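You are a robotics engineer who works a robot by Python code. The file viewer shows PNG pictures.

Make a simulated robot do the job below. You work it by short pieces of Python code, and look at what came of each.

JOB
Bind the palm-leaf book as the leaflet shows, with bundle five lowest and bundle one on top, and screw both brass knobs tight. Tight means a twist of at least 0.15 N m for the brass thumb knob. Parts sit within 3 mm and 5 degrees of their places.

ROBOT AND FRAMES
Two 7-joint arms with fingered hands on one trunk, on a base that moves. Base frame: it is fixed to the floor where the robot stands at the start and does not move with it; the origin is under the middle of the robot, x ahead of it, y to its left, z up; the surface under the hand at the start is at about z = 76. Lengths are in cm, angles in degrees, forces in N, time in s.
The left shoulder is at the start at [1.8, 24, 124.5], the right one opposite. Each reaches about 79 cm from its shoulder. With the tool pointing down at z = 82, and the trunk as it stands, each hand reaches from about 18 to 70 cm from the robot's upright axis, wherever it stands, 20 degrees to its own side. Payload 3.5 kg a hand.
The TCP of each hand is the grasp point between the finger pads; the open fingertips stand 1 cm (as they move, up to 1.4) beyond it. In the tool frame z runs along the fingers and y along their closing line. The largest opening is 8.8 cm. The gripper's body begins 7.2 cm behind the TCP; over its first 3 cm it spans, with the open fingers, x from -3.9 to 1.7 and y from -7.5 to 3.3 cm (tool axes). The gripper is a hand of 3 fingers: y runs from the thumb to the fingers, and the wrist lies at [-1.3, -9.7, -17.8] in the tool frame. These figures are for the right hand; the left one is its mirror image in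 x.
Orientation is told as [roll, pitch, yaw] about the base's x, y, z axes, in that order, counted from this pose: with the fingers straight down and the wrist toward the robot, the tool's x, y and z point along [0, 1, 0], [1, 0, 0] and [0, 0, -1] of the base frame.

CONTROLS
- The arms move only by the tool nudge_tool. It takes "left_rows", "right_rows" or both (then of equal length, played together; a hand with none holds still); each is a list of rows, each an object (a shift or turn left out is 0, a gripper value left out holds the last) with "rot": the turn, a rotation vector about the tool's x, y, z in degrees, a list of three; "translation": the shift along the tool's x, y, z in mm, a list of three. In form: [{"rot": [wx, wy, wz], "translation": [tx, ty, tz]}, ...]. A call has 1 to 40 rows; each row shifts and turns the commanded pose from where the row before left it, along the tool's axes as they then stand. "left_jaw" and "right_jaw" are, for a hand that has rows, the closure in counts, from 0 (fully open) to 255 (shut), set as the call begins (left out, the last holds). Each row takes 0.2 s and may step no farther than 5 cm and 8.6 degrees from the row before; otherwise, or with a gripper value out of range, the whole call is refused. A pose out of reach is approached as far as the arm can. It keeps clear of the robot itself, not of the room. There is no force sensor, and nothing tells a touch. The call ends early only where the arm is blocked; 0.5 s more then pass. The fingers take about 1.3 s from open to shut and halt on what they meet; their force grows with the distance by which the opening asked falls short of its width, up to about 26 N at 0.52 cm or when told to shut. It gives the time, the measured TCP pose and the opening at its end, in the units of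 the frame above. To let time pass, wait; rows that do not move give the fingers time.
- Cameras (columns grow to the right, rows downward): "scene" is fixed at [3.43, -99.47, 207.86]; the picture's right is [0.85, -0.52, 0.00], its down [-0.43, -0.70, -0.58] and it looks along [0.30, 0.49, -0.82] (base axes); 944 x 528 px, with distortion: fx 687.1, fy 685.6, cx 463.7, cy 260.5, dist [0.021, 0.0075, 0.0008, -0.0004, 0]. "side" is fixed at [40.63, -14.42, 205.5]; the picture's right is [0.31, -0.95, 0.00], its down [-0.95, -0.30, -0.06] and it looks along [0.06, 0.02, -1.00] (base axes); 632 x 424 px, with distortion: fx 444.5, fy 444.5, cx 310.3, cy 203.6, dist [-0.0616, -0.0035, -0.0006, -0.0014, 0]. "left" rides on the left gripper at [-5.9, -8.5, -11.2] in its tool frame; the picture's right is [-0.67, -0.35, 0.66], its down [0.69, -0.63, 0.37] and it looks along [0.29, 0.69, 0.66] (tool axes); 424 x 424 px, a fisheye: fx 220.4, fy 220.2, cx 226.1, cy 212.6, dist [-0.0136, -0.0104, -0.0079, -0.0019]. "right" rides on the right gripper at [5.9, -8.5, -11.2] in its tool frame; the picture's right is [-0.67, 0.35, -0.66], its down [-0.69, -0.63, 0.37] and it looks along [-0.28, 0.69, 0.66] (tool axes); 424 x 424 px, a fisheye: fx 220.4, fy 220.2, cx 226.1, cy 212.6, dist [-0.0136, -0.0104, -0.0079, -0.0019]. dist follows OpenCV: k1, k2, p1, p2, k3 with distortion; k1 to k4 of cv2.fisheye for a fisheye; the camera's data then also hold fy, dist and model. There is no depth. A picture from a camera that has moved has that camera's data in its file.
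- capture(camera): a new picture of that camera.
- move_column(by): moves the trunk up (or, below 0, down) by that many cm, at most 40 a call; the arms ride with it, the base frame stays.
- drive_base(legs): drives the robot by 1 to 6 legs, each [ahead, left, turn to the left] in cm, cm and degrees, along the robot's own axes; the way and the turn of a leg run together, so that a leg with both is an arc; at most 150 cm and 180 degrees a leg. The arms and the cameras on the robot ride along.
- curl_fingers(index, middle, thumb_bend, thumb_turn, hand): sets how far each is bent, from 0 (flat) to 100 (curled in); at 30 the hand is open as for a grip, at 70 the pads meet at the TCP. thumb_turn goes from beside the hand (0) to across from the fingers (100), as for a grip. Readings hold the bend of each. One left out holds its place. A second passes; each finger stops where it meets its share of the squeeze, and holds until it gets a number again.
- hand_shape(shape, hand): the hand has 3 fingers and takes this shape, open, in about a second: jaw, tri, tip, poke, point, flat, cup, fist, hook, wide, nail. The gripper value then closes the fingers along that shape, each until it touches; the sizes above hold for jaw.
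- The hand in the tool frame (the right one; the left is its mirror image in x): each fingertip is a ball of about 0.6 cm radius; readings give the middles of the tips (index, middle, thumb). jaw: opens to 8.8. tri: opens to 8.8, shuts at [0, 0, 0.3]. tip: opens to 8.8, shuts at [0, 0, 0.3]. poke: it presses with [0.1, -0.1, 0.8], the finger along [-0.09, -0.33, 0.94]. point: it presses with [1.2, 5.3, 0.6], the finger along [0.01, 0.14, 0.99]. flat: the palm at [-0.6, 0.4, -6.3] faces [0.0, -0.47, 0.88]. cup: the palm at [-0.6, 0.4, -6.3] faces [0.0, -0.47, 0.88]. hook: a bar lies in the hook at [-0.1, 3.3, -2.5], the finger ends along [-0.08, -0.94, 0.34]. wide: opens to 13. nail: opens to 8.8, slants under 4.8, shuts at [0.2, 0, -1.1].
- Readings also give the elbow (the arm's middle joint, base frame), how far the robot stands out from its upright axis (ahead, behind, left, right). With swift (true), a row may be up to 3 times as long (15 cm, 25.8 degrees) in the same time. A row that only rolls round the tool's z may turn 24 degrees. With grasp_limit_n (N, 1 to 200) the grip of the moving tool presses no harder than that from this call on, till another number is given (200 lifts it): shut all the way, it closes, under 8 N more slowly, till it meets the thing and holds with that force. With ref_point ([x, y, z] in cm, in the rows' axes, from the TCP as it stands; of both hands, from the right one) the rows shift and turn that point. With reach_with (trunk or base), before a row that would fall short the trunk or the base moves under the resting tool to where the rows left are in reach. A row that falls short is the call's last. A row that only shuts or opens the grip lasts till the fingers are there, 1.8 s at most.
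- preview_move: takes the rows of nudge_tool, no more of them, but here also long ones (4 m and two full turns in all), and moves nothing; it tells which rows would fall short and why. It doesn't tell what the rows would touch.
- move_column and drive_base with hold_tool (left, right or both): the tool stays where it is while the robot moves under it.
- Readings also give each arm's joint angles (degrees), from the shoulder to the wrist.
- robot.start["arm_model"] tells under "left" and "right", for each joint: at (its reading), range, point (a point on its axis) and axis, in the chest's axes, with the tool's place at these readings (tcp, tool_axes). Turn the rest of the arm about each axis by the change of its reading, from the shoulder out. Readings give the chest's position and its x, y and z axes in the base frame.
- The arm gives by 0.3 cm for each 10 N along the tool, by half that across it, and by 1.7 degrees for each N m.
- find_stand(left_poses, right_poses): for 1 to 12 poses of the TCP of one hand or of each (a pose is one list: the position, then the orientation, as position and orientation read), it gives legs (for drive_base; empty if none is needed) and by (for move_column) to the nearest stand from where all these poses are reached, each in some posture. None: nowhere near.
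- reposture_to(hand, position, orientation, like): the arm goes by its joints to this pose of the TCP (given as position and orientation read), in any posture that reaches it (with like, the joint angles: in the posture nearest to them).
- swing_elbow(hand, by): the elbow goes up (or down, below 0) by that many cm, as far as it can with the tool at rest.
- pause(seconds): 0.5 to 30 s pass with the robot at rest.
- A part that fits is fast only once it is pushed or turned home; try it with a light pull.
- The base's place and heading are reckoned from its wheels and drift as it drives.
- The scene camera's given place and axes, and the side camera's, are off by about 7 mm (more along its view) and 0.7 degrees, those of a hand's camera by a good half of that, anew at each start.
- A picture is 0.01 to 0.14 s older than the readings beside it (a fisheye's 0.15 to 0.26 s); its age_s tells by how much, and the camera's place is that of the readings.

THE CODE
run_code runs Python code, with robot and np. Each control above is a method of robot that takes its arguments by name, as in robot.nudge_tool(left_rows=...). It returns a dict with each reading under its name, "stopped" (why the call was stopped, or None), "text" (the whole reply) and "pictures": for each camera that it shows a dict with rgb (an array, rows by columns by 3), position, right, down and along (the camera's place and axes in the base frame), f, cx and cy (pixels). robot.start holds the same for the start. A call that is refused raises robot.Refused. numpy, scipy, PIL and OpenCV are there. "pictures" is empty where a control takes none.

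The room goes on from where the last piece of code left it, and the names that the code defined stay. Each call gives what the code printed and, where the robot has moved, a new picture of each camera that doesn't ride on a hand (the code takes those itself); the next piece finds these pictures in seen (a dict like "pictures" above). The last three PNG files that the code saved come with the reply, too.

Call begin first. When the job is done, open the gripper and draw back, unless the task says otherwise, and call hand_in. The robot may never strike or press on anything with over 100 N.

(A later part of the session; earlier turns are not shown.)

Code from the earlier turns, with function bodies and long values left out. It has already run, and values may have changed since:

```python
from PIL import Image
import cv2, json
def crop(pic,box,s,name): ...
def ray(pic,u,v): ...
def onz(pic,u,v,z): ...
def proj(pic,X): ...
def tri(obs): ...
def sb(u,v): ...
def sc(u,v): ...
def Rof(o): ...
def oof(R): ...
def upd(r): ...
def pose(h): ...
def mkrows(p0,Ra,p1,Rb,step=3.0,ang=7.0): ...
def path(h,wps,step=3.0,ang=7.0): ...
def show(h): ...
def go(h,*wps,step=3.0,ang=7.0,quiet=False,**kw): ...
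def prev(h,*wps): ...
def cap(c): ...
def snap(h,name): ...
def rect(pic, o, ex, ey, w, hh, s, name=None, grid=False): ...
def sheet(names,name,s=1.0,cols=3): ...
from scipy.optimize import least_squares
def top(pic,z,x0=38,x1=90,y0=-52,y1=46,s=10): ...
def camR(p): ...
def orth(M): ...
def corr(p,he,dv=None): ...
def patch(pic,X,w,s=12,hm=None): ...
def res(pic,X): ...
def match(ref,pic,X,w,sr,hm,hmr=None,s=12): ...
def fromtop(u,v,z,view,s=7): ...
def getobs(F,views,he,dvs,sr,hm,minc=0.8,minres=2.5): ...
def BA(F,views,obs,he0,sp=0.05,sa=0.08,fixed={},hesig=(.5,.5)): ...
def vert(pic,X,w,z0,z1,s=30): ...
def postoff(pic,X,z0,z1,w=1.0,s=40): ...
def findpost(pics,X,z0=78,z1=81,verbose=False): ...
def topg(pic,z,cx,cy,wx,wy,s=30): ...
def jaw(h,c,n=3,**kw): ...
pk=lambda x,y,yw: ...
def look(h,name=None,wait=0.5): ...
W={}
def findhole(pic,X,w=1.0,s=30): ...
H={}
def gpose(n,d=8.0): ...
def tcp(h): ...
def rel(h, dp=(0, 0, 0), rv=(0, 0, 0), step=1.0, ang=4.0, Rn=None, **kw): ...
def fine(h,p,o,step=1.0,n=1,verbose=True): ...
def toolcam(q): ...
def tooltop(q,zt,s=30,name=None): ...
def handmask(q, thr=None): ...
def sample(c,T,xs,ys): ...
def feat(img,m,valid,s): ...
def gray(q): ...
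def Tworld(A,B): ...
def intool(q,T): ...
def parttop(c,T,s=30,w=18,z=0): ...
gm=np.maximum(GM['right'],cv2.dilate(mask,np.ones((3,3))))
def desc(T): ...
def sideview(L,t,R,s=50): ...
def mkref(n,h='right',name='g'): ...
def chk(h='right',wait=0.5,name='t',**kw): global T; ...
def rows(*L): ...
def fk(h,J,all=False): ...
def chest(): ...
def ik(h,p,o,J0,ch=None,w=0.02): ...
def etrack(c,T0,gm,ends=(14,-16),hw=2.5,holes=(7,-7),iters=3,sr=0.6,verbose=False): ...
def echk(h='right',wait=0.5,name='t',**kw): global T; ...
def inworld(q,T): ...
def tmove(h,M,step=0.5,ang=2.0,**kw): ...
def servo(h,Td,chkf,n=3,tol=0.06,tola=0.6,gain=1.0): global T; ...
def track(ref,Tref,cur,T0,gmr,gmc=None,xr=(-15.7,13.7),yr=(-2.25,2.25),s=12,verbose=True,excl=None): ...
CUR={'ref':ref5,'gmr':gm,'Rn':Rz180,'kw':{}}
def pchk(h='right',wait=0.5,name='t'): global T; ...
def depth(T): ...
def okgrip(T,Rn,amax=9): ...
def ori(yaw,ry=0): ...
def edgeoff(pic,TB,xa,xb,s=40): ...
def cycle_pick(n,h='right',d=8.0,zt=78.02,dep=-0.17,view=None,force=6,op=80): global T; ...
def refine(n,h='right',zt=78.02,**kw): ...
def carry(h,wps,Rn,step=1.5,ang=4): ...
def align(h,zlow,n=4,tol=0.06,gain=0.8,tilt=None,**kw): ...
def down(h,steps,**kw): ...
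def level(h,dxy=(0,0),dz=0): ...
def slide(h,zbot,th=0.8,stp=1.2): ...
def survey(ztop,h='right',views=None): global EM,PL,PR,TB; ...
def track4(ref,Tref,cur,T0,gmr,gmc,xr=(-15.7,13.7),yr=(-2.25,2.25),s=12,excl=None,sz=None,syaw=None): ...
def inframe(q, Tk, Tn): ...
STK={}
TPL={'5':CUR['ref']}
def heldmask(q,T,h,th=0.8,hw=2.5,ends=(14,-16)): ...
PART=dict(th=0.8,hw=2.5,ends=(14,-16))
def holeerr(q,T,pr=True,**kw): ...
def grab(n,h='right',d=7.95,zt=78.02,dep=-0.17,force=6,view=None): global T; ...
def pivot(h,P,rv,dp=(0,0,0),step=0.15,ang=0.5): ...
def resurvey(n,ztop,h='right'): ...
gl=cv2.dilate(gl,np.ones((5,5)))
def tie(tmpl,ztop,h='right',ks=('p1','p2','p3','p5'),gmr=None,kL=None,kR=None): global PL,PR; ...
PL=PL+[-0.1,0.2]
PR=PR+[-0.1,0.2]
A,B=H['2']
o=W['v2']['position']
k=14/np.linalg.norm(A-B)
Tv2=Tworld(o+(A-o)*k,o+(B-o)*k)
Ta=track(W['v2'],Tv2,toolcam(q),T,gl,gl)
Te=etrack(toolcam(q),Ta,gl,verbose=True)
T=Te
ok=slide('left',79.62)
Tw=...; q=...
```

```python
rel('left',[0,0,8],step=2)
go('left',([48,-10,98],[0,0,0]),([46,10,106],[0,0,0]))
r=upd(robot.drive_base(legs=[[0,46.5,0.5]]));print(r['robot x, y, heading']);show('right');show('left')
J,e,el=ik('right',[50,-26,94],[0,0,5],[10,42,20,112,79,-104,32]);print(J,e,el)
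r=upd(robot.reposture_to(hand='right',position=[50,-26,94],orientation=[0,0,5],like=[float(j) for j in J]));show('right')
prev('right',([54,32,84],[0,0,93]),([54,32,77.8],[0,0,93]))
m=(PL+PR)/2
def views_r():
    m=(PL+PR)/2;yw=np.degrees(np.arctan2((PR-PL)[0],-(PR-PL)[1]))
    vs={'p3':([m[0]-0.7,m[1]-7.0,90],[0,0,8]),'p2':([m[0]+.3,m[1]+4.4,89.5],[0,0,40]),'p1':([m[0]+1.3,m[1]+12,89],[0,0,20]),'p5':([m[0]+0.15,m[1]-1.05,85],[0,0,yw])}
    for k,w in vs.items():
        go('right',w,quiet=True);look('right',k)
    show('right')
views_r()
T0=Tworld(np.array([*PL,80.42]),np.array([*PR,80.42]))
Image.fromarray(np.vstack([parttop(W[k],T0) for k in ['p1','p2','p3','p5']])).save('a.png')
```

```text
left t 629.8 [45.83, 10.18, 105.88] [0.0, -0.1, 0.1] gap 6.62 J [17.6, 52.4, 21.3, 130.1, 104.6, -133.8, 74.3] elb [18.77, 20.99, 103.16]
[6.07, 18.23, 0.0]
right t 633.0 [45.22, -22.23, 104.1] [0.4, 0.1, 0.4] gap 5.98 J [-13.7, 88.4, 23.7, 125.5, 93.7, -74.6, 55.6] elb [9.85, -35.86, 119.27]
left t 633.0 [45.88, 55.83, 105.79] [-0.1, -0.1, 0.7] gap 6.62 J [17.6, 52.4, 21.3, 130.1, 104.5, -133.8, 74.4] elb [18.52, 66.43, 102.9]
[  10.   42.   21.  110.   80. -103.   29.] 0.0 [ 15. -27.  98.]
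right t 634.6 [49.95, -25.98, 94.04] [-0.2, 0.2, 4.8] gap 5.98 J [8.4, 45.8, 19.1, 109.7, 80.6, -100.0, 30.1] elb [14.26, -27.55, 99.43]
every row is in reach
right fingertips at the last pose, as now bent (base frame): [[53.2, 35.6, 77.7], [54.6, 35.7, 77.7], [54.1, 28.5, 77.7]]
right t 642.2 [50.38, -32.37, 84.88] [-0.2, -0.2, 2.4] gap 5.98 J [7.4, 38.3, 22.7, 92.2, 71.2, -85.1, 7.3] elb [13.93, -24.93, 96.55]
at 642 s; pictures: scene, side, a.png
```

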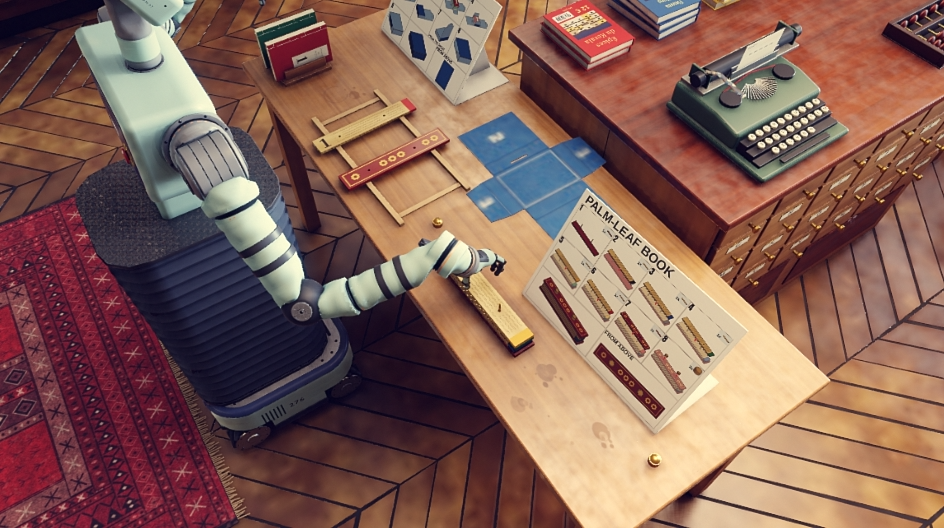

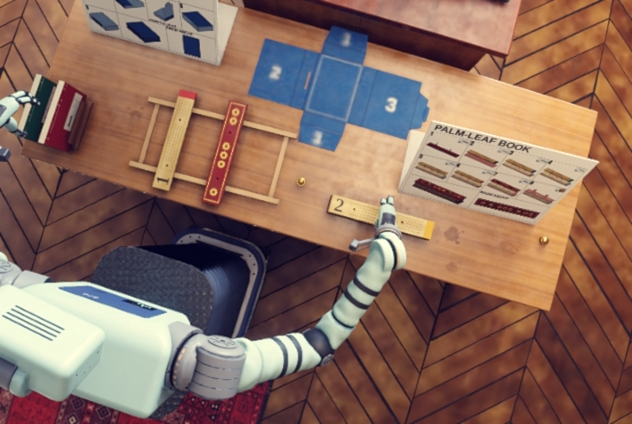

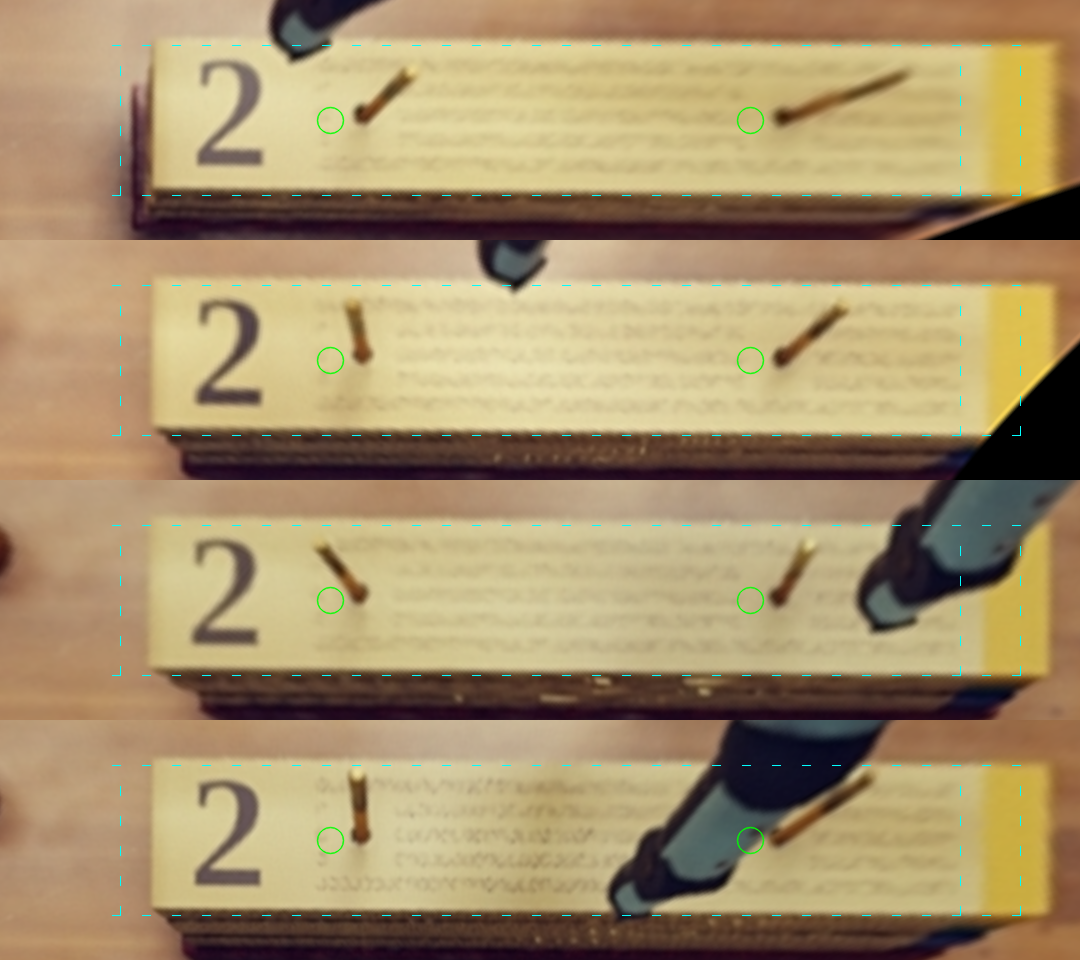

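```python
def gray(q): return (np.asarray(q['rgb'])[...,1:3].astype(np.float32)).mean(-1)
PL=PL+[0.24,-1.0];PR=PR+[0.14,-1.0];m=(PL+PR)/2
go('right',([m[0]+0.15,m[1]-1.05,85],[0,0,2.2]));look('right','p5')
Cs=tie(TPL['2'],80.42,'right',gmr=gl)
go('right',([51,-28,88],[0,0,5]),([52,-5,88],[0,0,30]),([53,15,87],[0,0,45]))
H['1']=(np.array([46.2,30.5,78.02]),np.array([60.2,31.3,78.02]))
go('right',([54,29,87],[0,0,50]));q=look('right','v1');Image.fromarray(topg(q,78.02,54,25,17,14,25)).save('b.png')
```

```text
right t 642.8 [50.83, -33.26, 85.06] [0.2, 0.3, 1.9] gap 5.98 J [8.7, 39.3, 22.9, 89.5, 72.0, -85.2, 6.6] elb [14.62, -25.41, 96.84]
p1 [-0.   -0.14 -0.02 -0.02] 0.74
p2 [ 0.04 -0.07 -0.07 -0.02] 0.66
p3 [ 0.03  0.08 -0.08 -0.07] 0.70
p5 [ 0.06 -0.19 -0.15  0.04] 0.60
posts in top part [ 6.97 -0.07  0.  ] [-7.03 -0.05  0.  ] res [-0.01 -0.01 -0.01 -0.   -0.03  0.02  0.03]
[ 50.33 -25.39] [ 50.84 -39.38]
right t 648.0 [52.96, 15.07, 87.16] [-0.2, -0.1, 44.8] gap 5.98 J [31.4, 13.0, -26.0, 103.1, 57.3, -96.8, 26.7] elb [26.23, -9.56, 93.82]
right t 649.7 [53.83, 28.62, 86.83] [-0.1, 0.2, 50.3] gap 5.98 J [52.7, 8.7, -48.4, 82.4, 56.4, -79.4, 36.1] elb [34.35, -4.08, 100.49]
at 650 s; pictures: scene, side, a.png, b.png
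```

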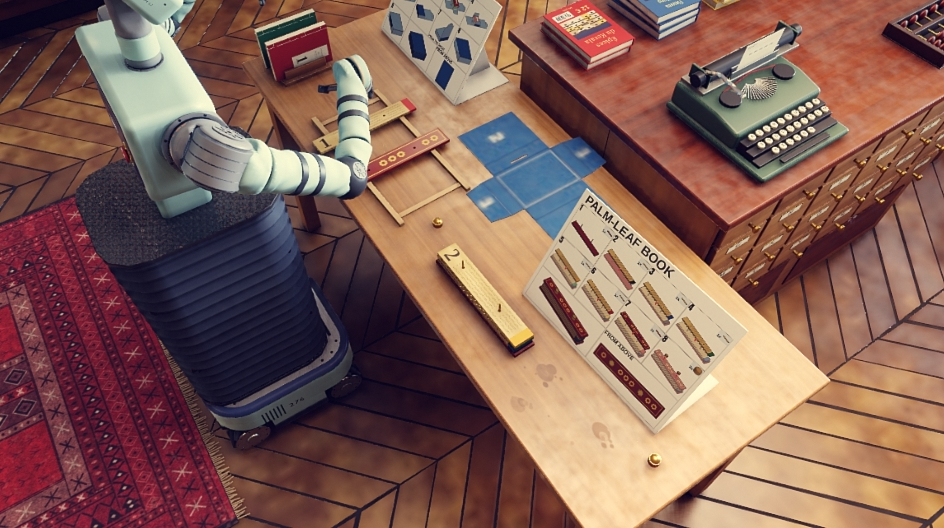

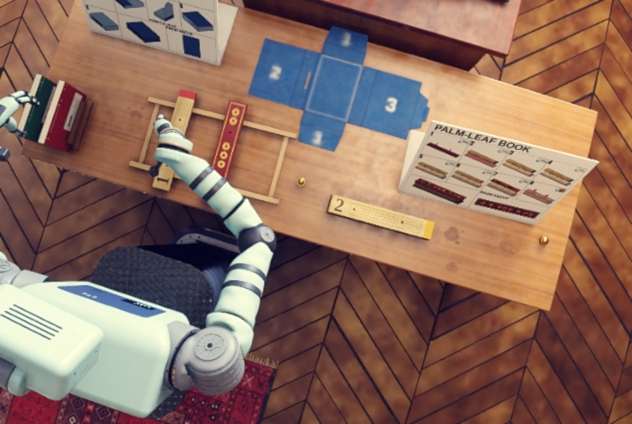

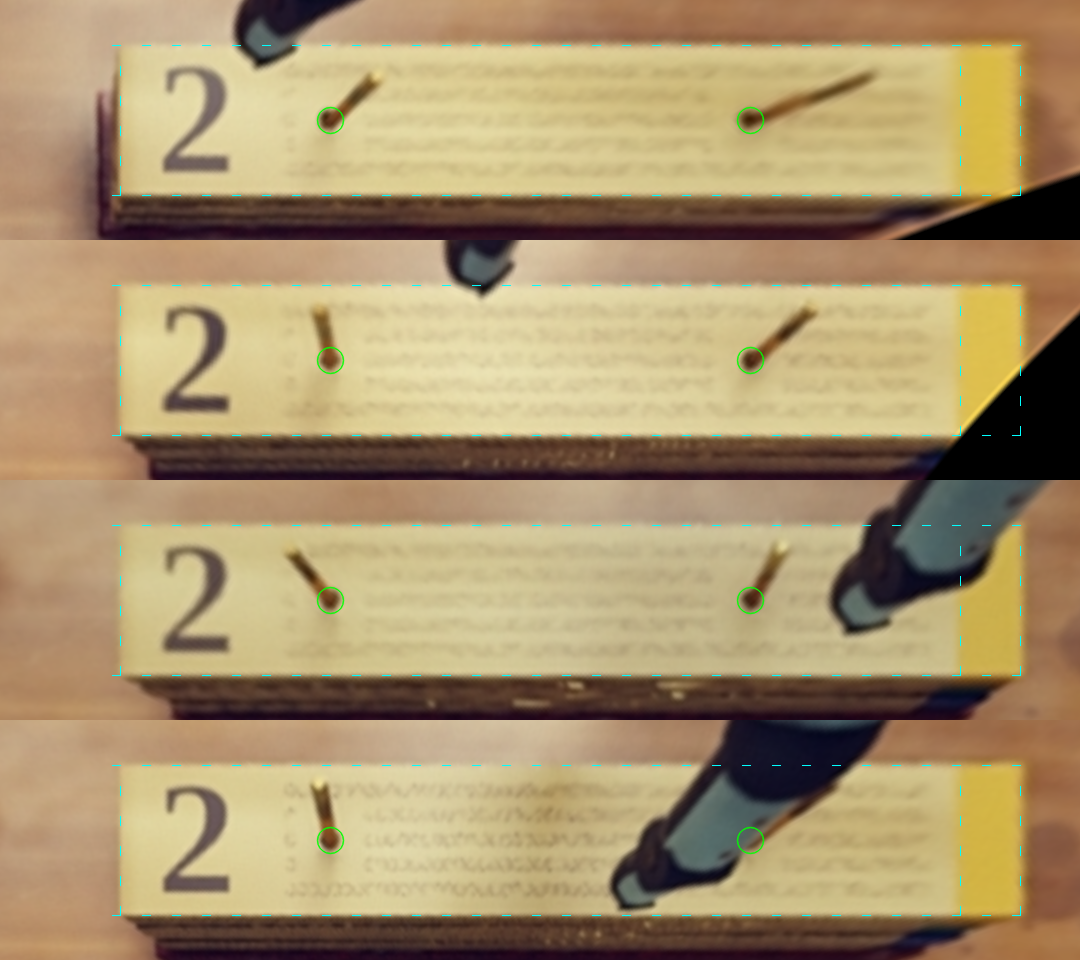

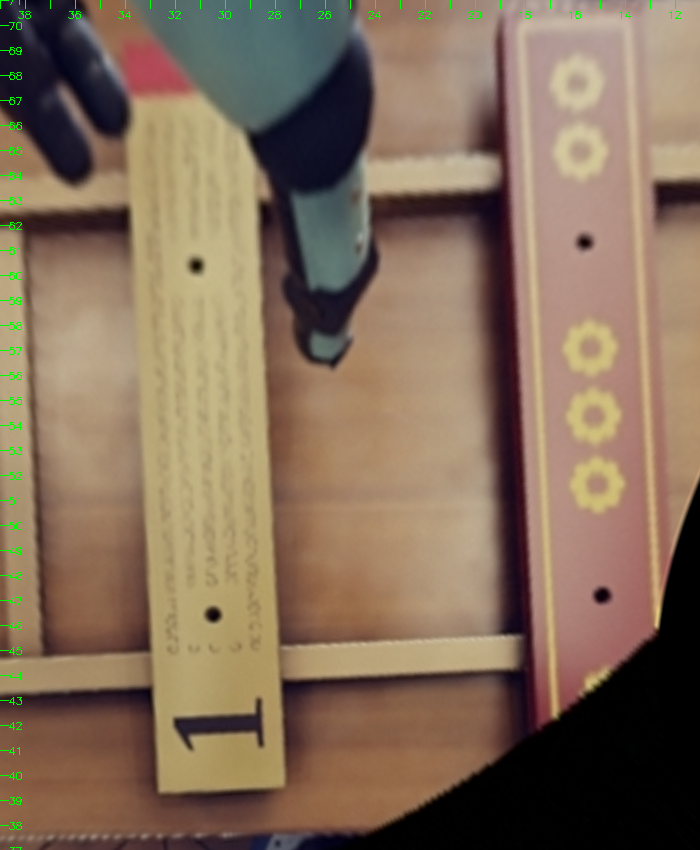

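```python
H['1']=(np.array([46.4,30.45,78.02]),np.array([60.4,31.15,78.02]))
c,yw=grab('1',d=8.0,view=([54,25,87],[0,0,42]))
m=(PL+PR)/2
ok=carry('right',[([54,30,81.5],[0,0,92]),([53,14,82],[0,0,58]),([52,-3,85.5],[0,0,22]),([51,-20,86],[0,0,4]),([m[0]+0.15,m[1]-1.05,85.4],[0,0,2.3])],np.eye(3))
if ok: holeerr(W['t'],T)
crop(W['t'],(0,0,424,424),2.3,'a.png');Image.fromarray(parttop(toolcam(W['t']),T)).save('b.png')
```

```text
right t 651.2 [54.27, 25.34, 86.96] [0.0, 0.1, 41.9] gap 5.98 J [50.6, 13.9, -49.0, 89.4, 54.0, -82.8, 47.3] elb [33.64, -6.66, 100.19]
holes [46.46 30.53 78.02] [60.39 31.21 78.02] 13.952409751681952 moved [0.06 0.08 0.  ]
right t 654.5 [54.18, 31.05, 79.96] [0.1, -0.2, 92.7] gap 5.98 J [60.7, -0.2, -48.2, 45.5, 91.2, -69.2, -36.2] elb [35.57, 1.6, 103.13]
fine [54.35 31.05 79.33] [ 0.02  0.05 93.15] err [-0.07  0.14  0.01] read [54.46, 30.99, 79.26] [0.0, 0.1, 93.0]
track d [ 0.01  0.06 -0.04  0.19  0.18 -0.05] rms 0.8588905334472656 sig 3.6255677
centre [ 0.93 -0.08  1.27] rot [0.15 0.17 0.32] holes [ 7.93 -0.04  1.25] [-6.07 -0.12  1.29]
t 657.5 [54.62 31.08 77.91] gap 5.98 c [ 1.04 -0.12 -0.15] rot [ 0.12  0.03 -0.18] rms 0.5
jaw 255 gap 4.55 [[0.53, 2.82, 0.35], [-0.96, 2.82, 0.29], [0.01, -3.08, 0.18]] [51.0, 50.0, 49.0, 100.0]
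t 660.0 [54.61 31.1  77.88] gap 4.55 c [ 1.   -0.13 -0.13] rot [ 0.24  0.02 -0.48] rms 0.5
t 661.8 [54.58 31.01 79.27] gap 4.56 c [ 0.99 -0.08 -0.08] rot [ 0.17 -0.34  0.32] rms 0.5
t 663.2 [54.03 29.93 81.41] gap 4.56 c [ 0.99 -0.07 -0.09] rot [ 0.18 -0.09  0.42] rms 0.5
t 666.4 [52.83 13.96 82.13] gap 4.48 c [ 0.96 -0.08 -0.11] rot [ 1.03 -0.09 -0.32] rms 1.4
t 670.2 [51.9  -2.92 85.4 ] gap 4.67 c [ 0.99 -0.12 -0.04] rot [ 0.01 -1.9   0.41] rms 1.5
t 673.6 [ 51.02 -19.82  85.95] gap 4.7 c [ 0.96 -0.12 -0.03] rot [ 0.22 -2.06 -0.4 ] rms 1.9
t 676.7 [ 50.89 -33.29  85.5 ] gap 4.57 c [ 0.99 -0.13 -0.08] rot [ 0.15 -0.18 -1.25] rms 2.1
right t 676.7 [50.95, -33.48, 85.62] [0.0, 0.2, 2.3] gap 4.57 J [17.1, 86.7, -38.1, 90.0, 87.8, -30.7, 17.6] elb [15.5, -35.31, 116.56]
   eL [ 0.19 -0.01] eR [0.72 0.01] z 84.68 84.73 stack d [-0.32  0.08  0.08] dyaw -0.70 e 0.73
at 677 s; pictures: scene, side, a.png, b.png
```

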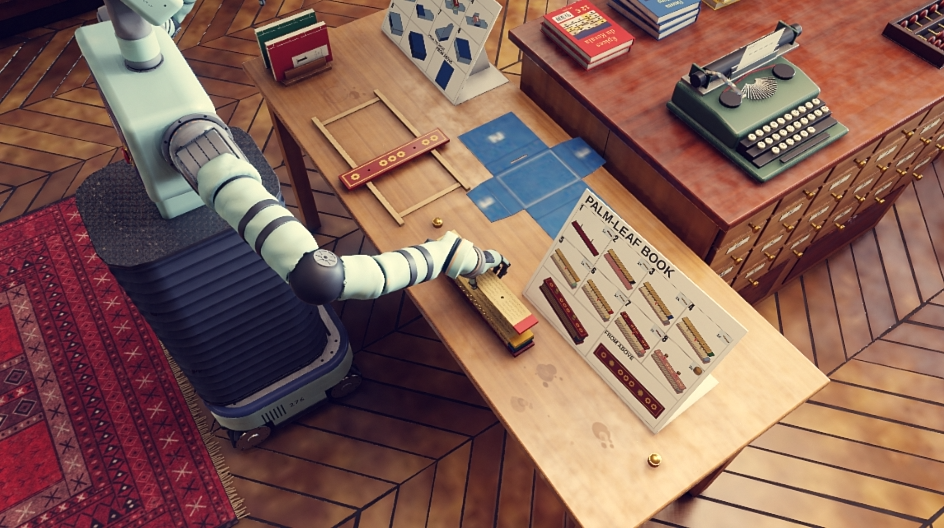

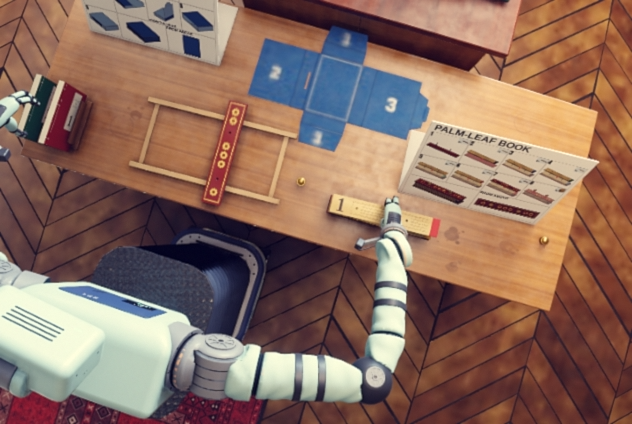

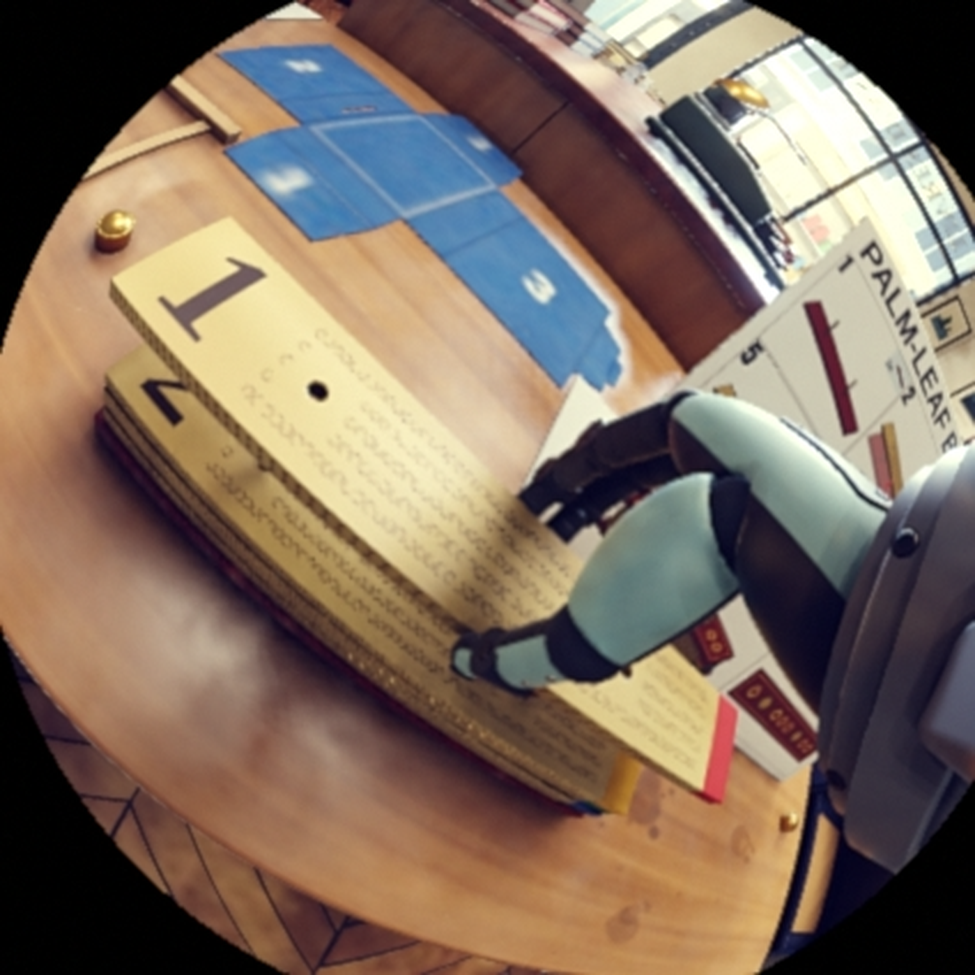

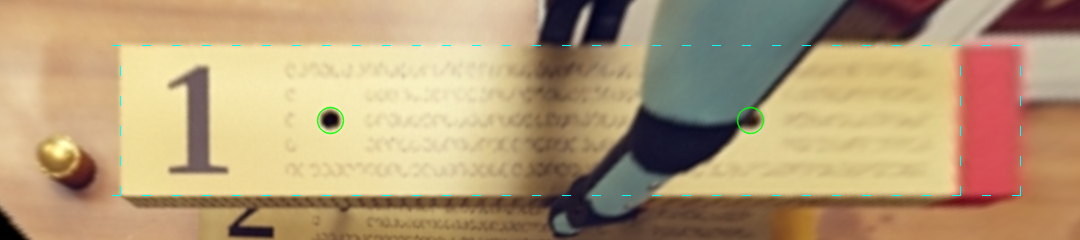

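```python
def farfit(q,T,h='right',verbose=True):
    # pose of the camera against the hover template, from things on the table and the top strip
    c0,T0=STK['tmpl'];mk=heldmask(q,T,h,**PART)
    g0=gray(c0);g1=gray(q)
    def nrm(g):
        lo=cv2.GaussianBlur(g,(0,0),5);return np.clip(128+220*(cv2.GaussianBlur(g,(0,0),0.6)/(lo+10)-1),0,255).astype(np.uint8)
    a,b=nrm(g0),nrm(g1);ok=(cv2.dilate(mk,np.ones((15,15)))==0).astype(np.uint8)
    pts=cv2.goodFeaturesToTrack(a,600,0.004,6,mask=ok,blockSize=5)[:,0]
    X=[];Pk=[];kind=[]
    for u,v in pts:
        Y=onz(c0,u,v,T0[0][2]);l=T0[1].T@(Y-T0[0])
        if ray(c0,u,v)[1][2]>-0.25: continue
        if -15.5<l[0]<13.6 and -2.2<l[1]<0: X.append(Y);Pk.append((u,v));kind.append(1);continue
        Y=onz(c0,u,v,76.1);l=T0[1].T@(Y-T0[0])
        if abs(l[0]+1)<18 and -4.5<l[1]<9: continue
        if 41<Y[0]<95 and -34<Y[1]<12 or (41<Y[0]<59 and -80<Y[1]<0):
            if np.hypot(Y[0]-54,Y[1]+7)<4.5: continue
            X.append(Y);Pk.append((u,v));kind.append(0)
    X=np.array(X);Pk=np.float32(Pk);kind=np.array(kind)
    c1=dict(q);init=(proj(q,X)).astype(np.float32)
    p1,st,err=cv2.calcOpticalFlowPyrLK(a,b,Pk[:,None],init[:,None].copy(),winSize=(13,13),maxLevel=1,flags=cv2.OPTFLOW_USE_INITIAL_FLOW)
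    p0,st2,_=cv2.calcOpticalFlowPyrLK(b,a,p1,Pk[:,None].copy(),winSize=(13,13),maxLevel=1,flags=cv2.OPTFLOW_USE_INITIAL_FLOW)
    good=(st[:,0]>0)&(st2[:,0]>0)&(np.linalg.norm(p0[:,0]-Pk,axis=1)<0.3);X=X[good];p1=p1[good,0];kind=kind[good]
    def f(x):
        c=corr(q,np.zeros(6),x);return np.concatenate([((proj(c,X)-p1)/0.25).ravel(),x[:3]/0.3,x[3:]/0.2])
    s=least_squares(f,np.zeros(6),loss='cauchy');c=corr(q,np.zeros(6),s.x)
    r=np.linalg.norm(s.fun[:-6].reshape(-1,2),axis=1)*.25
    Rm=camR(q)@camR(c).T;Tk=(q['position']+Rm@(T0[0]-c['position']),Rm@T0[1])
    if verbose: print('   far n',(kind==0).sum(),(kind==1).sum(),'inl',((r<0.5)&(kind==0)).sum(),((r<0.5)&(kind==1)).sum(),'x',s.x,'d',Tk[0]-T0[0])
    return Tk
q=W['t'];Tk=farfit(q,T)
mk=heldmask(q,T,'right',**PART)
Ta,x,e=track4(*STK['tmpl'],q,STK['T0'],gm,mk,xr=(-15.7,13.7),yr=(-2.25,1.5));print(x,e)
Image.fromarray(np.vstack([parttop(STK['tmpl'][0],STK['T0']),parttop(q,Tk),parttop(q,Ta)])).save('b.png')
```

```text
far n 57 0 inl 48 0 x [ 0.12 -0.15  0.07 -0.05  0.02  0.02] d [-0.12  0.16 -0.07]
[-0.12  0.18 -0.1  -0.04] 0.39692485332489014
at 677 s; pictures: b.png
```

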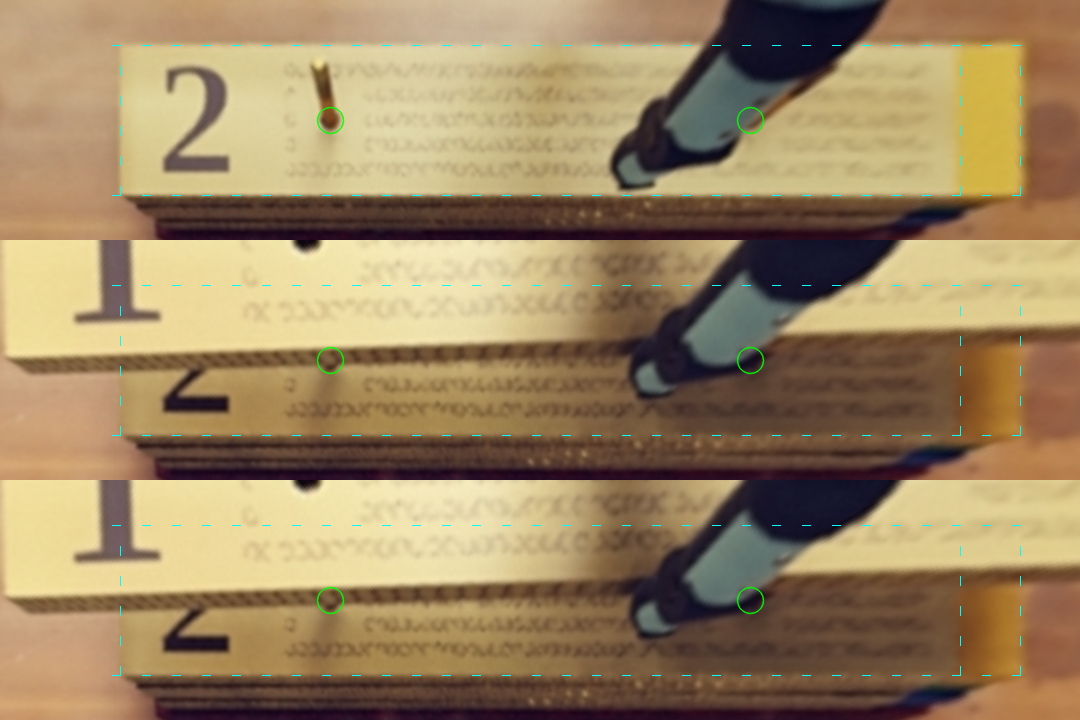

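```python
def holeerr(q,T,pr=True,**kw):
    h=STK['h'];th=PART['th']
    Tw=inworld(q,T);hl=Tw[0]+7*Tw[1][:,0]+th*Tw[1][:,2];hr=Tw[0]-7*Tw[1][:,0]+th*Tw[1][:,2]
    Tk=farfit(q,T,h,verbose=False);d=Tk[0]-STK['T0'][0]
    up=-Tk[1][:,2]*(83.5-STK['z'])
    pl=Tk[0]+Tk[1]@STK['a']+up;prr=Tk[0]+Tk[1]@STK['b']+up;m=(pl+prr)/2;u=(pl-prr)/np.linalg.norm(pl-prr)
    eL=(hl-m-7*u)[:2];eR=(hr-m+7*u)[:2];hl[2]-=d[2];hr[2]-=d[2]
    if pr: print('   eL',eL,'eR',eR,'z',round(hl[2],2),round(hr[2],2),'stack d',d,'dyaw %.2f'%(oof(Tk[1])[2]-oof(STK['T0'][1])[2]))
    return eL,eR,hl,hr,Tw
ok=align('right',84.0,tilt=0.7,tol=0.075,n=5);print(ok)
if ok: ok=down('right',[0.4,0.4,0.4,0.4,0.4])
crop(W['t'],(40,60,380,400),3,'a.png')
```

```text
eL [ 0.07 -0.09] eR [ 0.44 -0.07] z 84.83 84.88 stack d [-0.12  0.16 -0.07] dyaw -0.02
t 678.1 [ 50.72 -33.31  84.69] gap 4.59 c [ 1.04 -0.06 -0.03] rot [ 0.28 -1.12  0.69] rms 2.1
   eL [0.17 0.07] eR [-0.26  0.07] z 83.76 84.11 stack d [ 0.1   0.02 -0.02] dyaw 0.03
t 679.5 [ 50.64 -33.4   84.88] gap 4.51 c [ 0.99 -0.08 -0.05] rot [ 0.84 -1.13 -0.48] rms 2.1
   eL [-0.13 -0.01] eR [ 0.05 -0.  ] z 83.99 84.34 stack d [-0.03 -0.03 -0.05] dyaw -0.01
t 680.3 [ 50.66 -33.26  84.91] gap 4.59 c [ 1.   -0.08 -0.03] rot [ 0.35 -1.14 -0.13] rms 2.1
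   eL [-0.    0.03] eR [-0.03  0.03] z 83.99 84.36 stack d [-0.02  0.08 -0.04] dyaw -0.05
True
t 681.5 [ 50.8  -33.28  84.47] gap 4.59 c [ 1.   -0.08 -0.02] rot [ 0.34 -1.16 -0.1 ] rms 2.1
   eL [0.09 0.01] eR [0.05 0.02] z 83.63 83.99 stack d [ 0.04  0.08 -0.12] dyaw -0.08
t 682.6 [ 50.55 -33.53  84.23] gap 4.59 c [ 1.   -0.08 -0.03] rot [ 0.34 -1.14 -0.11] rms 2.1
   eL [ 0.04 -0.09] eR [ 0.01 -0.09] z 83.26 83.62 stack d [-0.17 -0.07  0.01] dyaw -0.14
t 683.9 [ 50.72 -33.23  83.77] gap 4.59 c [ 1.   -0.08 -0.02] rot [ 0.35 -1.17 -0.1 ] rms 2.1
   eL [ 0.05 -0.11] eR [ 0.03 -0.1 ] z 82.89 83.22 stack d [-0.01  0.25 -0.06] dyaw -0.04
t 685.2 [ 50.5  -33.37  83.4 ] gap 4.59 c [ 1.   -0.08 -0.03] rot [ 0.39 -1.16 -0.13] rms 2.1
   eL [-0.02 -0.04] eR [-0.06 -0.03] z 82.48 82.85 stack d [-0.17  0.03 -0.04] dyaw 0.02
t 686.4 [ 50.61 -33.48  82.87] gap 4.59 c [ 1.   -0.08 -0.03] rot [ 0.27 -1.05 -0.19] rms 2.1
   eL [-0.1  -0.15] eR [-0.1  -0.14] z 82.04 82.37 stack d [ 0.01  0.03 -0.11] dyaw -0.06
at 686 s; pictures: scene, side, a.png
```

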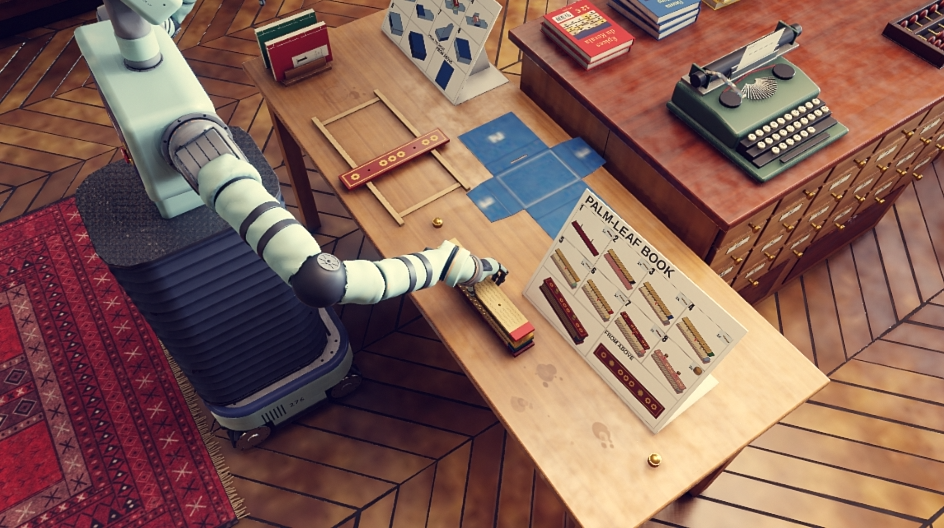

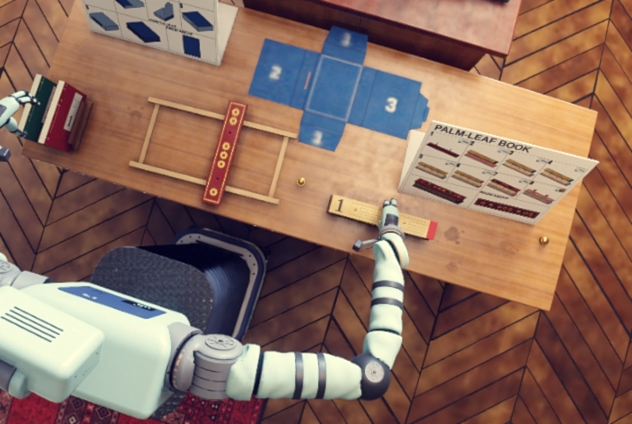

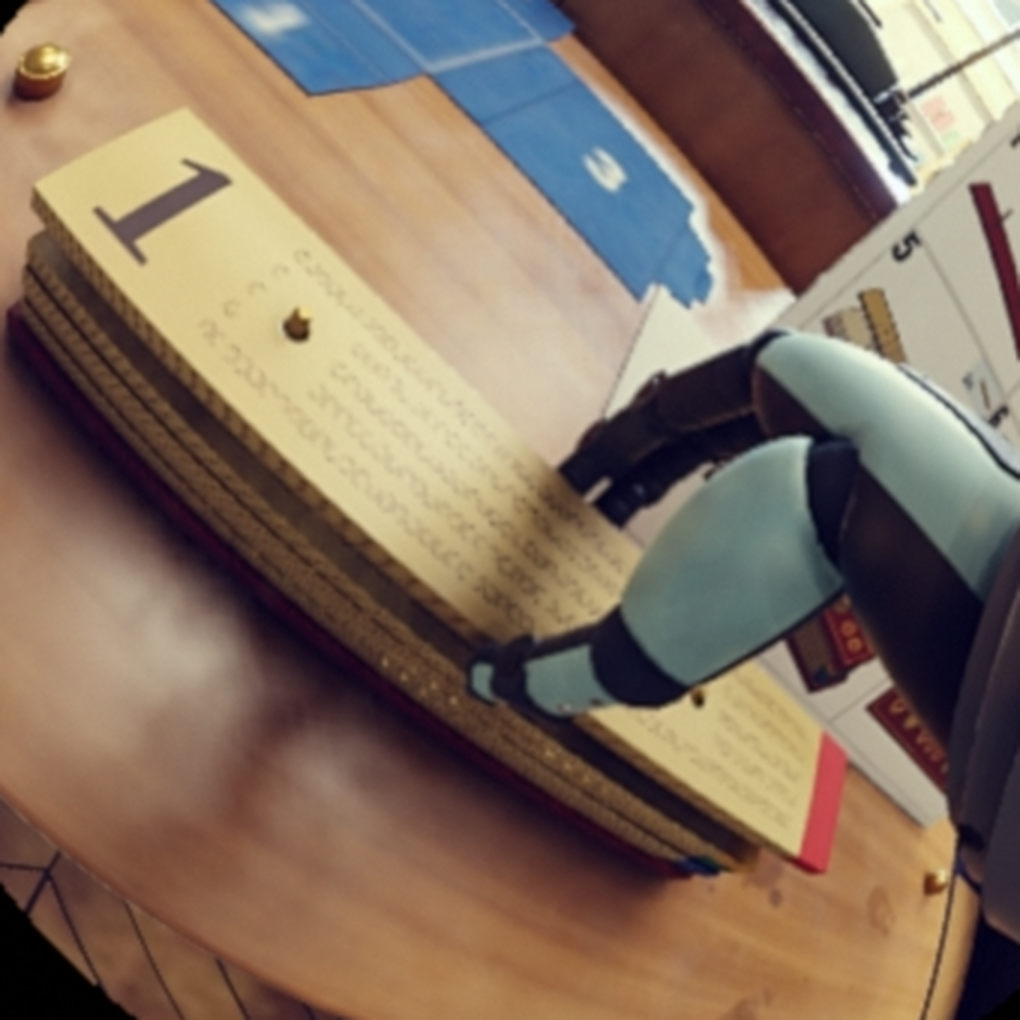

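```python
level('right',(0.05,0.07),-0.4)
ok=slide('right',80.5);print(ok)
Tw=inworld(W['t'],T);print(Tw[0],oof(Tw[1]))
if ok:
    jaw('right',70,n=4);q=pchk();Tw=inworld(q,T);print(Tw[0],oof(Tw[1]))
    crop(W['t'],(40,60,380,400),3,'c.png')
    rel('right',[0,0,7],step=2);jaw('right',65,n=1)
    views_r();Cs=tie(TPL['1'],81.22,'right')
    go('right',([51,-28,88],[0,0,5]),([52,-5,88],[0,0,30]),([54,9,87],[0,0,42]))
    q=look('right','vc');Image.fromarray(topg(q,78.3,54,15,17,10,28)).save('b.png')
```

```text
t 687.8 [ 50.83 -33.36  82.62] gap 4.59 c [ 1.   -0.08 -0.03] rot [ 0.31 -1.06 -0.13] rms 2.1
t 689.7 [ 50.66 -33.29  81.38] gap 4.61 c [ 0.98 -0.11 -0.06] rot [ 0.19 -0.01 -0.41] rms 2.7
t 690.6 [ 50.81 -33.25  81.27] gap 4.6 c [ 0.99 -0.11 -0.05] rot [ 0.24 -0.36 -0.39] rms 2.7
True
[ 50.67 -32.27  81.33] [0.36 0.05 2.14]
jaw 70 gap 6.62 [[0.56, 3.82, 0.36], [-1.03, 3.71, 0.28], [-0.03, -3.86, 0.24]] [41.0, 41.0, 39.0, 99.0]
t 692.9 [ 50.82 -33.25  81.23] gap 6.62 c [ 0.97 -0.13  0.02] rot [ 0.49 -0.68 -0.38] rms 2.8
[ 50.67 -32.28  81.22] [0.03 0.29 2.11]
jaw 65 gap 6.77 [[0.57, 3.87, 0.42], [-1.0, 3.8, 0.27], [0.04, -3.99, 0.32]] [40.0, 41.0, 38.0, 99.0]
right t 701.7 [50.34, -33.39, 85.02] [0.1, -0.2, 2.1] gap 6.76 J [16.8, 86.8, -40.0, 90.1, 86.0, -28.2, 18.4] elb [15.49, -35.36, 117.27]
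p1 [-0.08  0.07  0.12  0.03] 0.58
p2 [ 0.09  0.19 -0.06  0.12] 0.50
p3 [0.04 0.16 0.   0.12] 0.55
p5 [0.11 0.05 0.01 0.13] 0.54
posts in top part [ 6.96 -0.09  0.  ] [-7.04 -0.14  0.  ] res [-0.02 -0.   -0.02  0.   -0.02  0.01  0.04]
[ 50.27 -25.33] [ 50.76 -39.32]
right t 706.0 [54.42, 8.77, 87.02] [0.2, 0.0, 41.8] gap 6.76 J [48.0, 45.6, -53.9, 104.7, 66.1, -66.5, 40.2] elb [31.6, -22.45, 105.49]
at 707 s; pictures: scene, side, c.png, a.png, b.png
```

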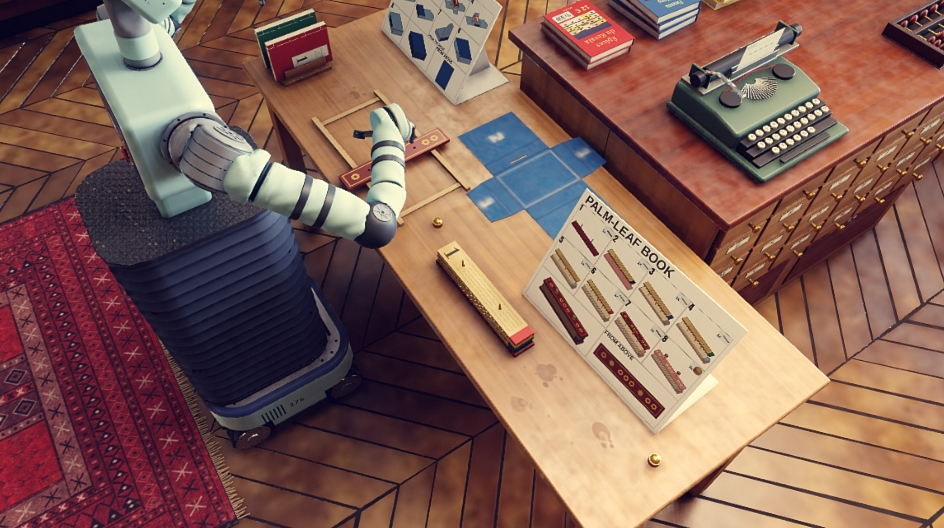

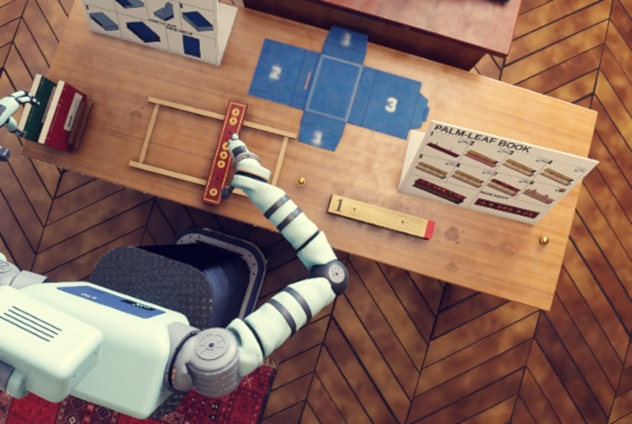

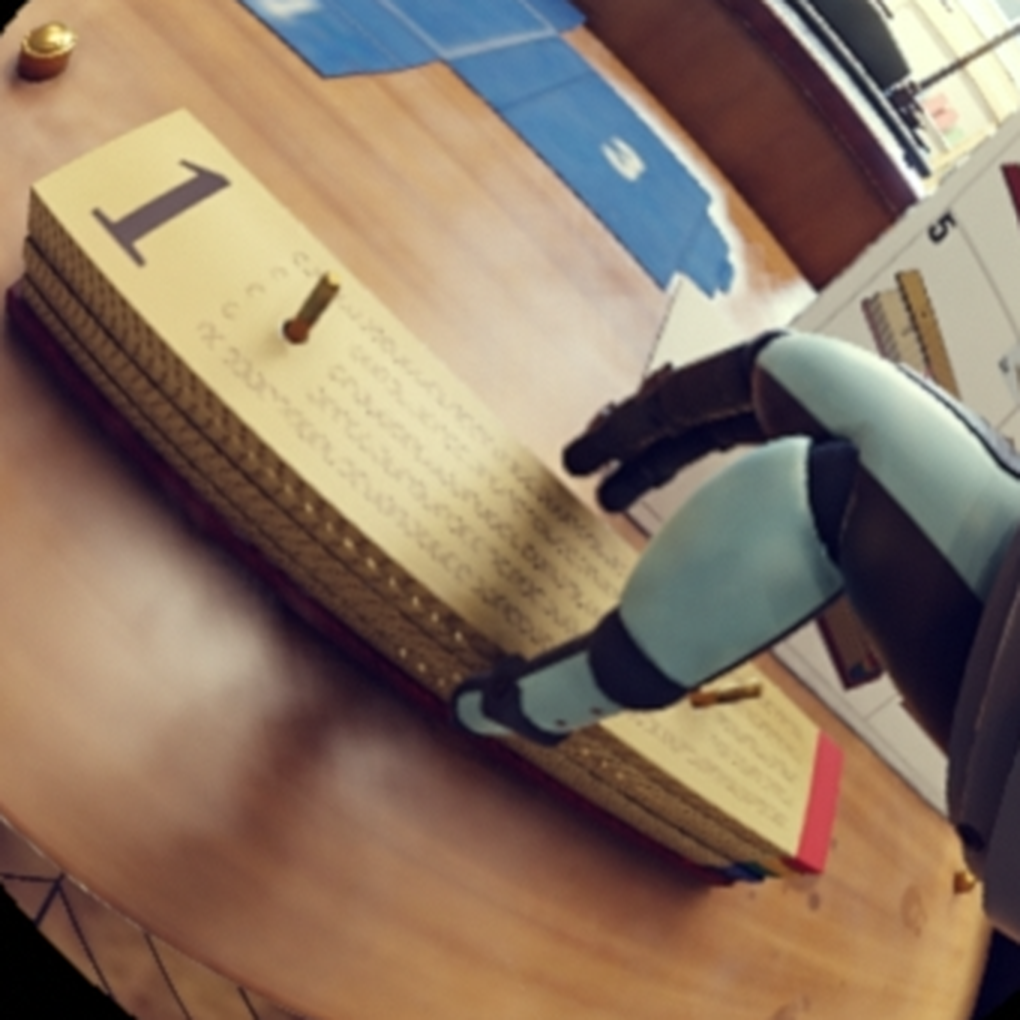

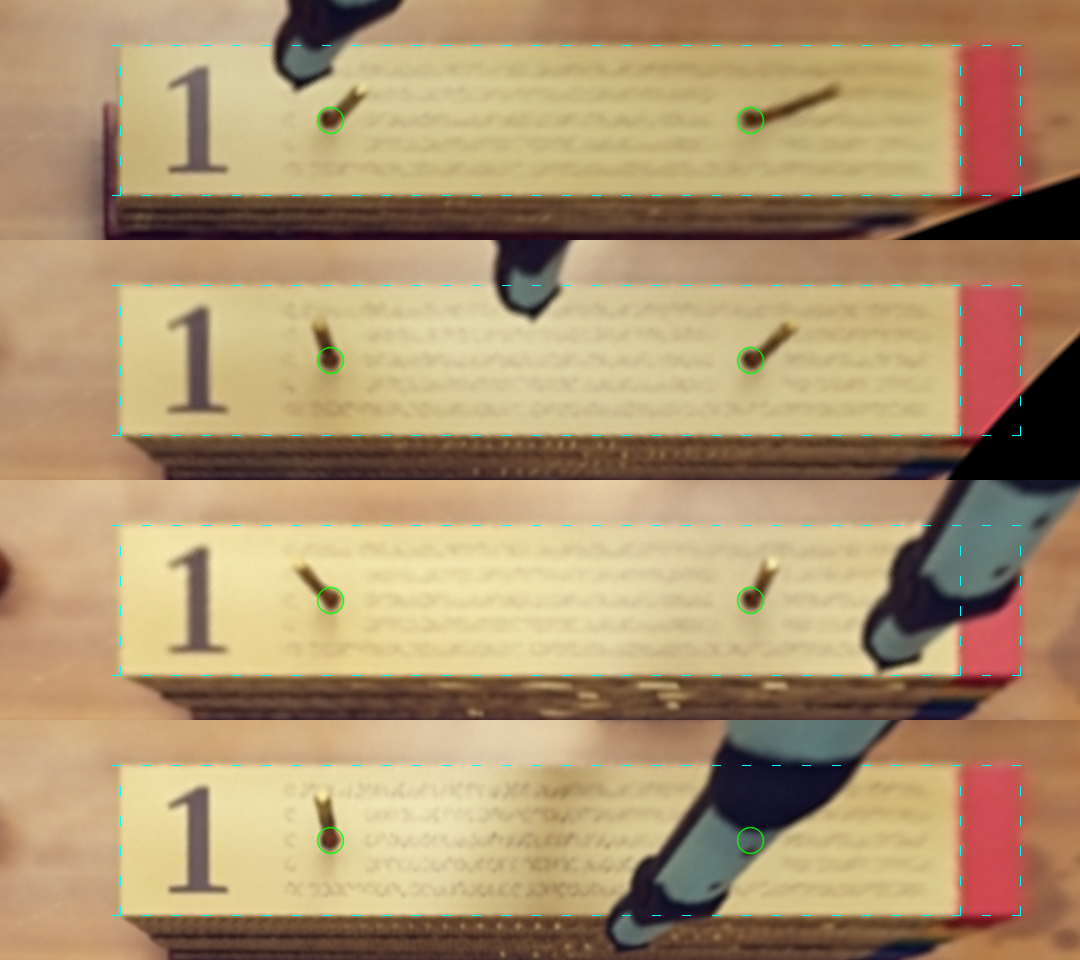

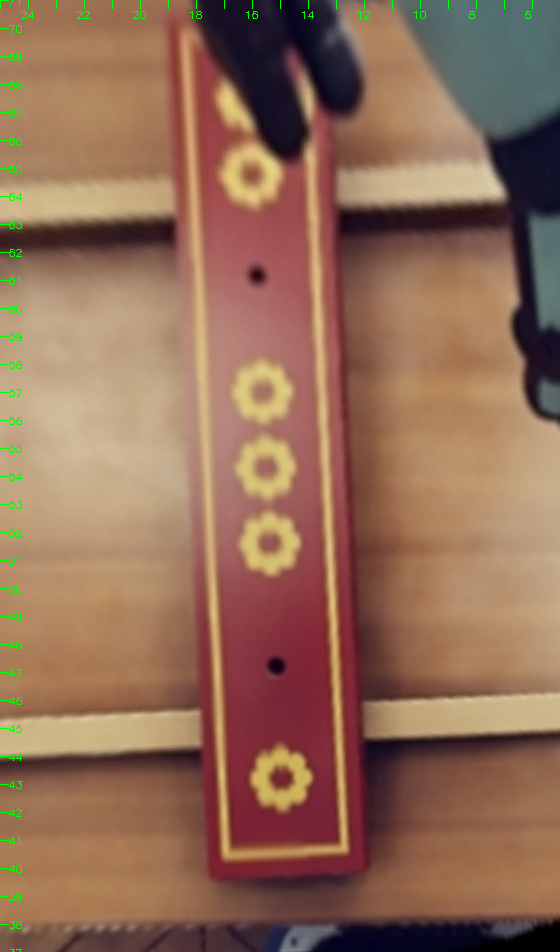

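```python
STK['a'][1]=-0.08;STK['b'][1]=-0.11
def gray(q): return (np.asarray(q['rgb'])[...,:2].astype(np.float32)).mean(-1)
PART=dict(th=1.05,hw=2.75,ends=(14.5,-16.5))
H['c']=(np.array([47.2,15.15,78.3]),np.array([61.2,15.85,78.3]))
c,yw=grab('c',d=8.0,zt=78.3,dep=-0.3,force=8,view=([53.5,7,87],[0,0,35]))
Image.fromarray(np.vstack([parttop(*TPL['c']),parttop(toolcam(W['t']),T)])).save('b.png')
```

```text
right t 707.3 [53.64, 7.15, 87.12] [-0.3, 0.1, 34.9] gap 6.76 J [45.2, 47.5, -52.7, 109.2, 61.1, -70.3, 50.5] elb [30.47, -23.43, 105.25]
holes [47.13 14.98 78.3 ] [61.1  15.67 78.3 ] 13.993460068853922 moved [-0.07 -0.17  0.  ]
right t 710.5 [55.25, 15.71, 80.1] [0.3, -0.4, 92.8] gap 6.76 J [55.6, 26.8, -57.8, 67.5, 107.5, -68.0, -39.7] elb [35.21, -12.31, 103.98]
fine [55.05 15.44 79.53] [-0.14  0.13 92.87] err [-0.06  0.07 -0.07] read [55.23, 15.46, 79.48] [-0.2, 0.1, 92.9]
track d [-0.03  0.2   0.03  0.51 -0.03  0.06] rms 2.706425189971924 sig 6.11045
centre [0.9  0.12 1.26] rot [0.4  0.07 0.12] holes [7.9  0.14 1.25] [-6.1   0.11  1.26]
t 713.8 [54.96 15.53 77.95] gap 6.76 c [ 0.81 -0.06 -0.28] rot [-0.07 -0.27 -0.32] rms 0.8
t 715.0 [55.28 15.53 77.99] gap 6.76 c [ 1.01 -0.05 -0.26] rot [-0.13  0.05 -0.01] rms 0.7
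jaw 255 gap 5.1 [[0.43, 2.86, 0.32], [-0.98, 2.89, 0.28], [-0.03, -3.5, 0.3]] [49.0, 49.0, 45.0, 99.0]
t 717.6 [55.28 15.52 77.96] gap 5.1 c [ 1.03 -0.3  -0.29] rot [-0.08  0.05  0.48] rms 0.7
t 719.2 [55.24 15.47 79.56] gap 5.1 c [ 1.03 -0.3  -0.28] rot [-0.03 -0.32  0.4 ] rms 0.7
at 719 s; pictures: scene, side, b.png
```

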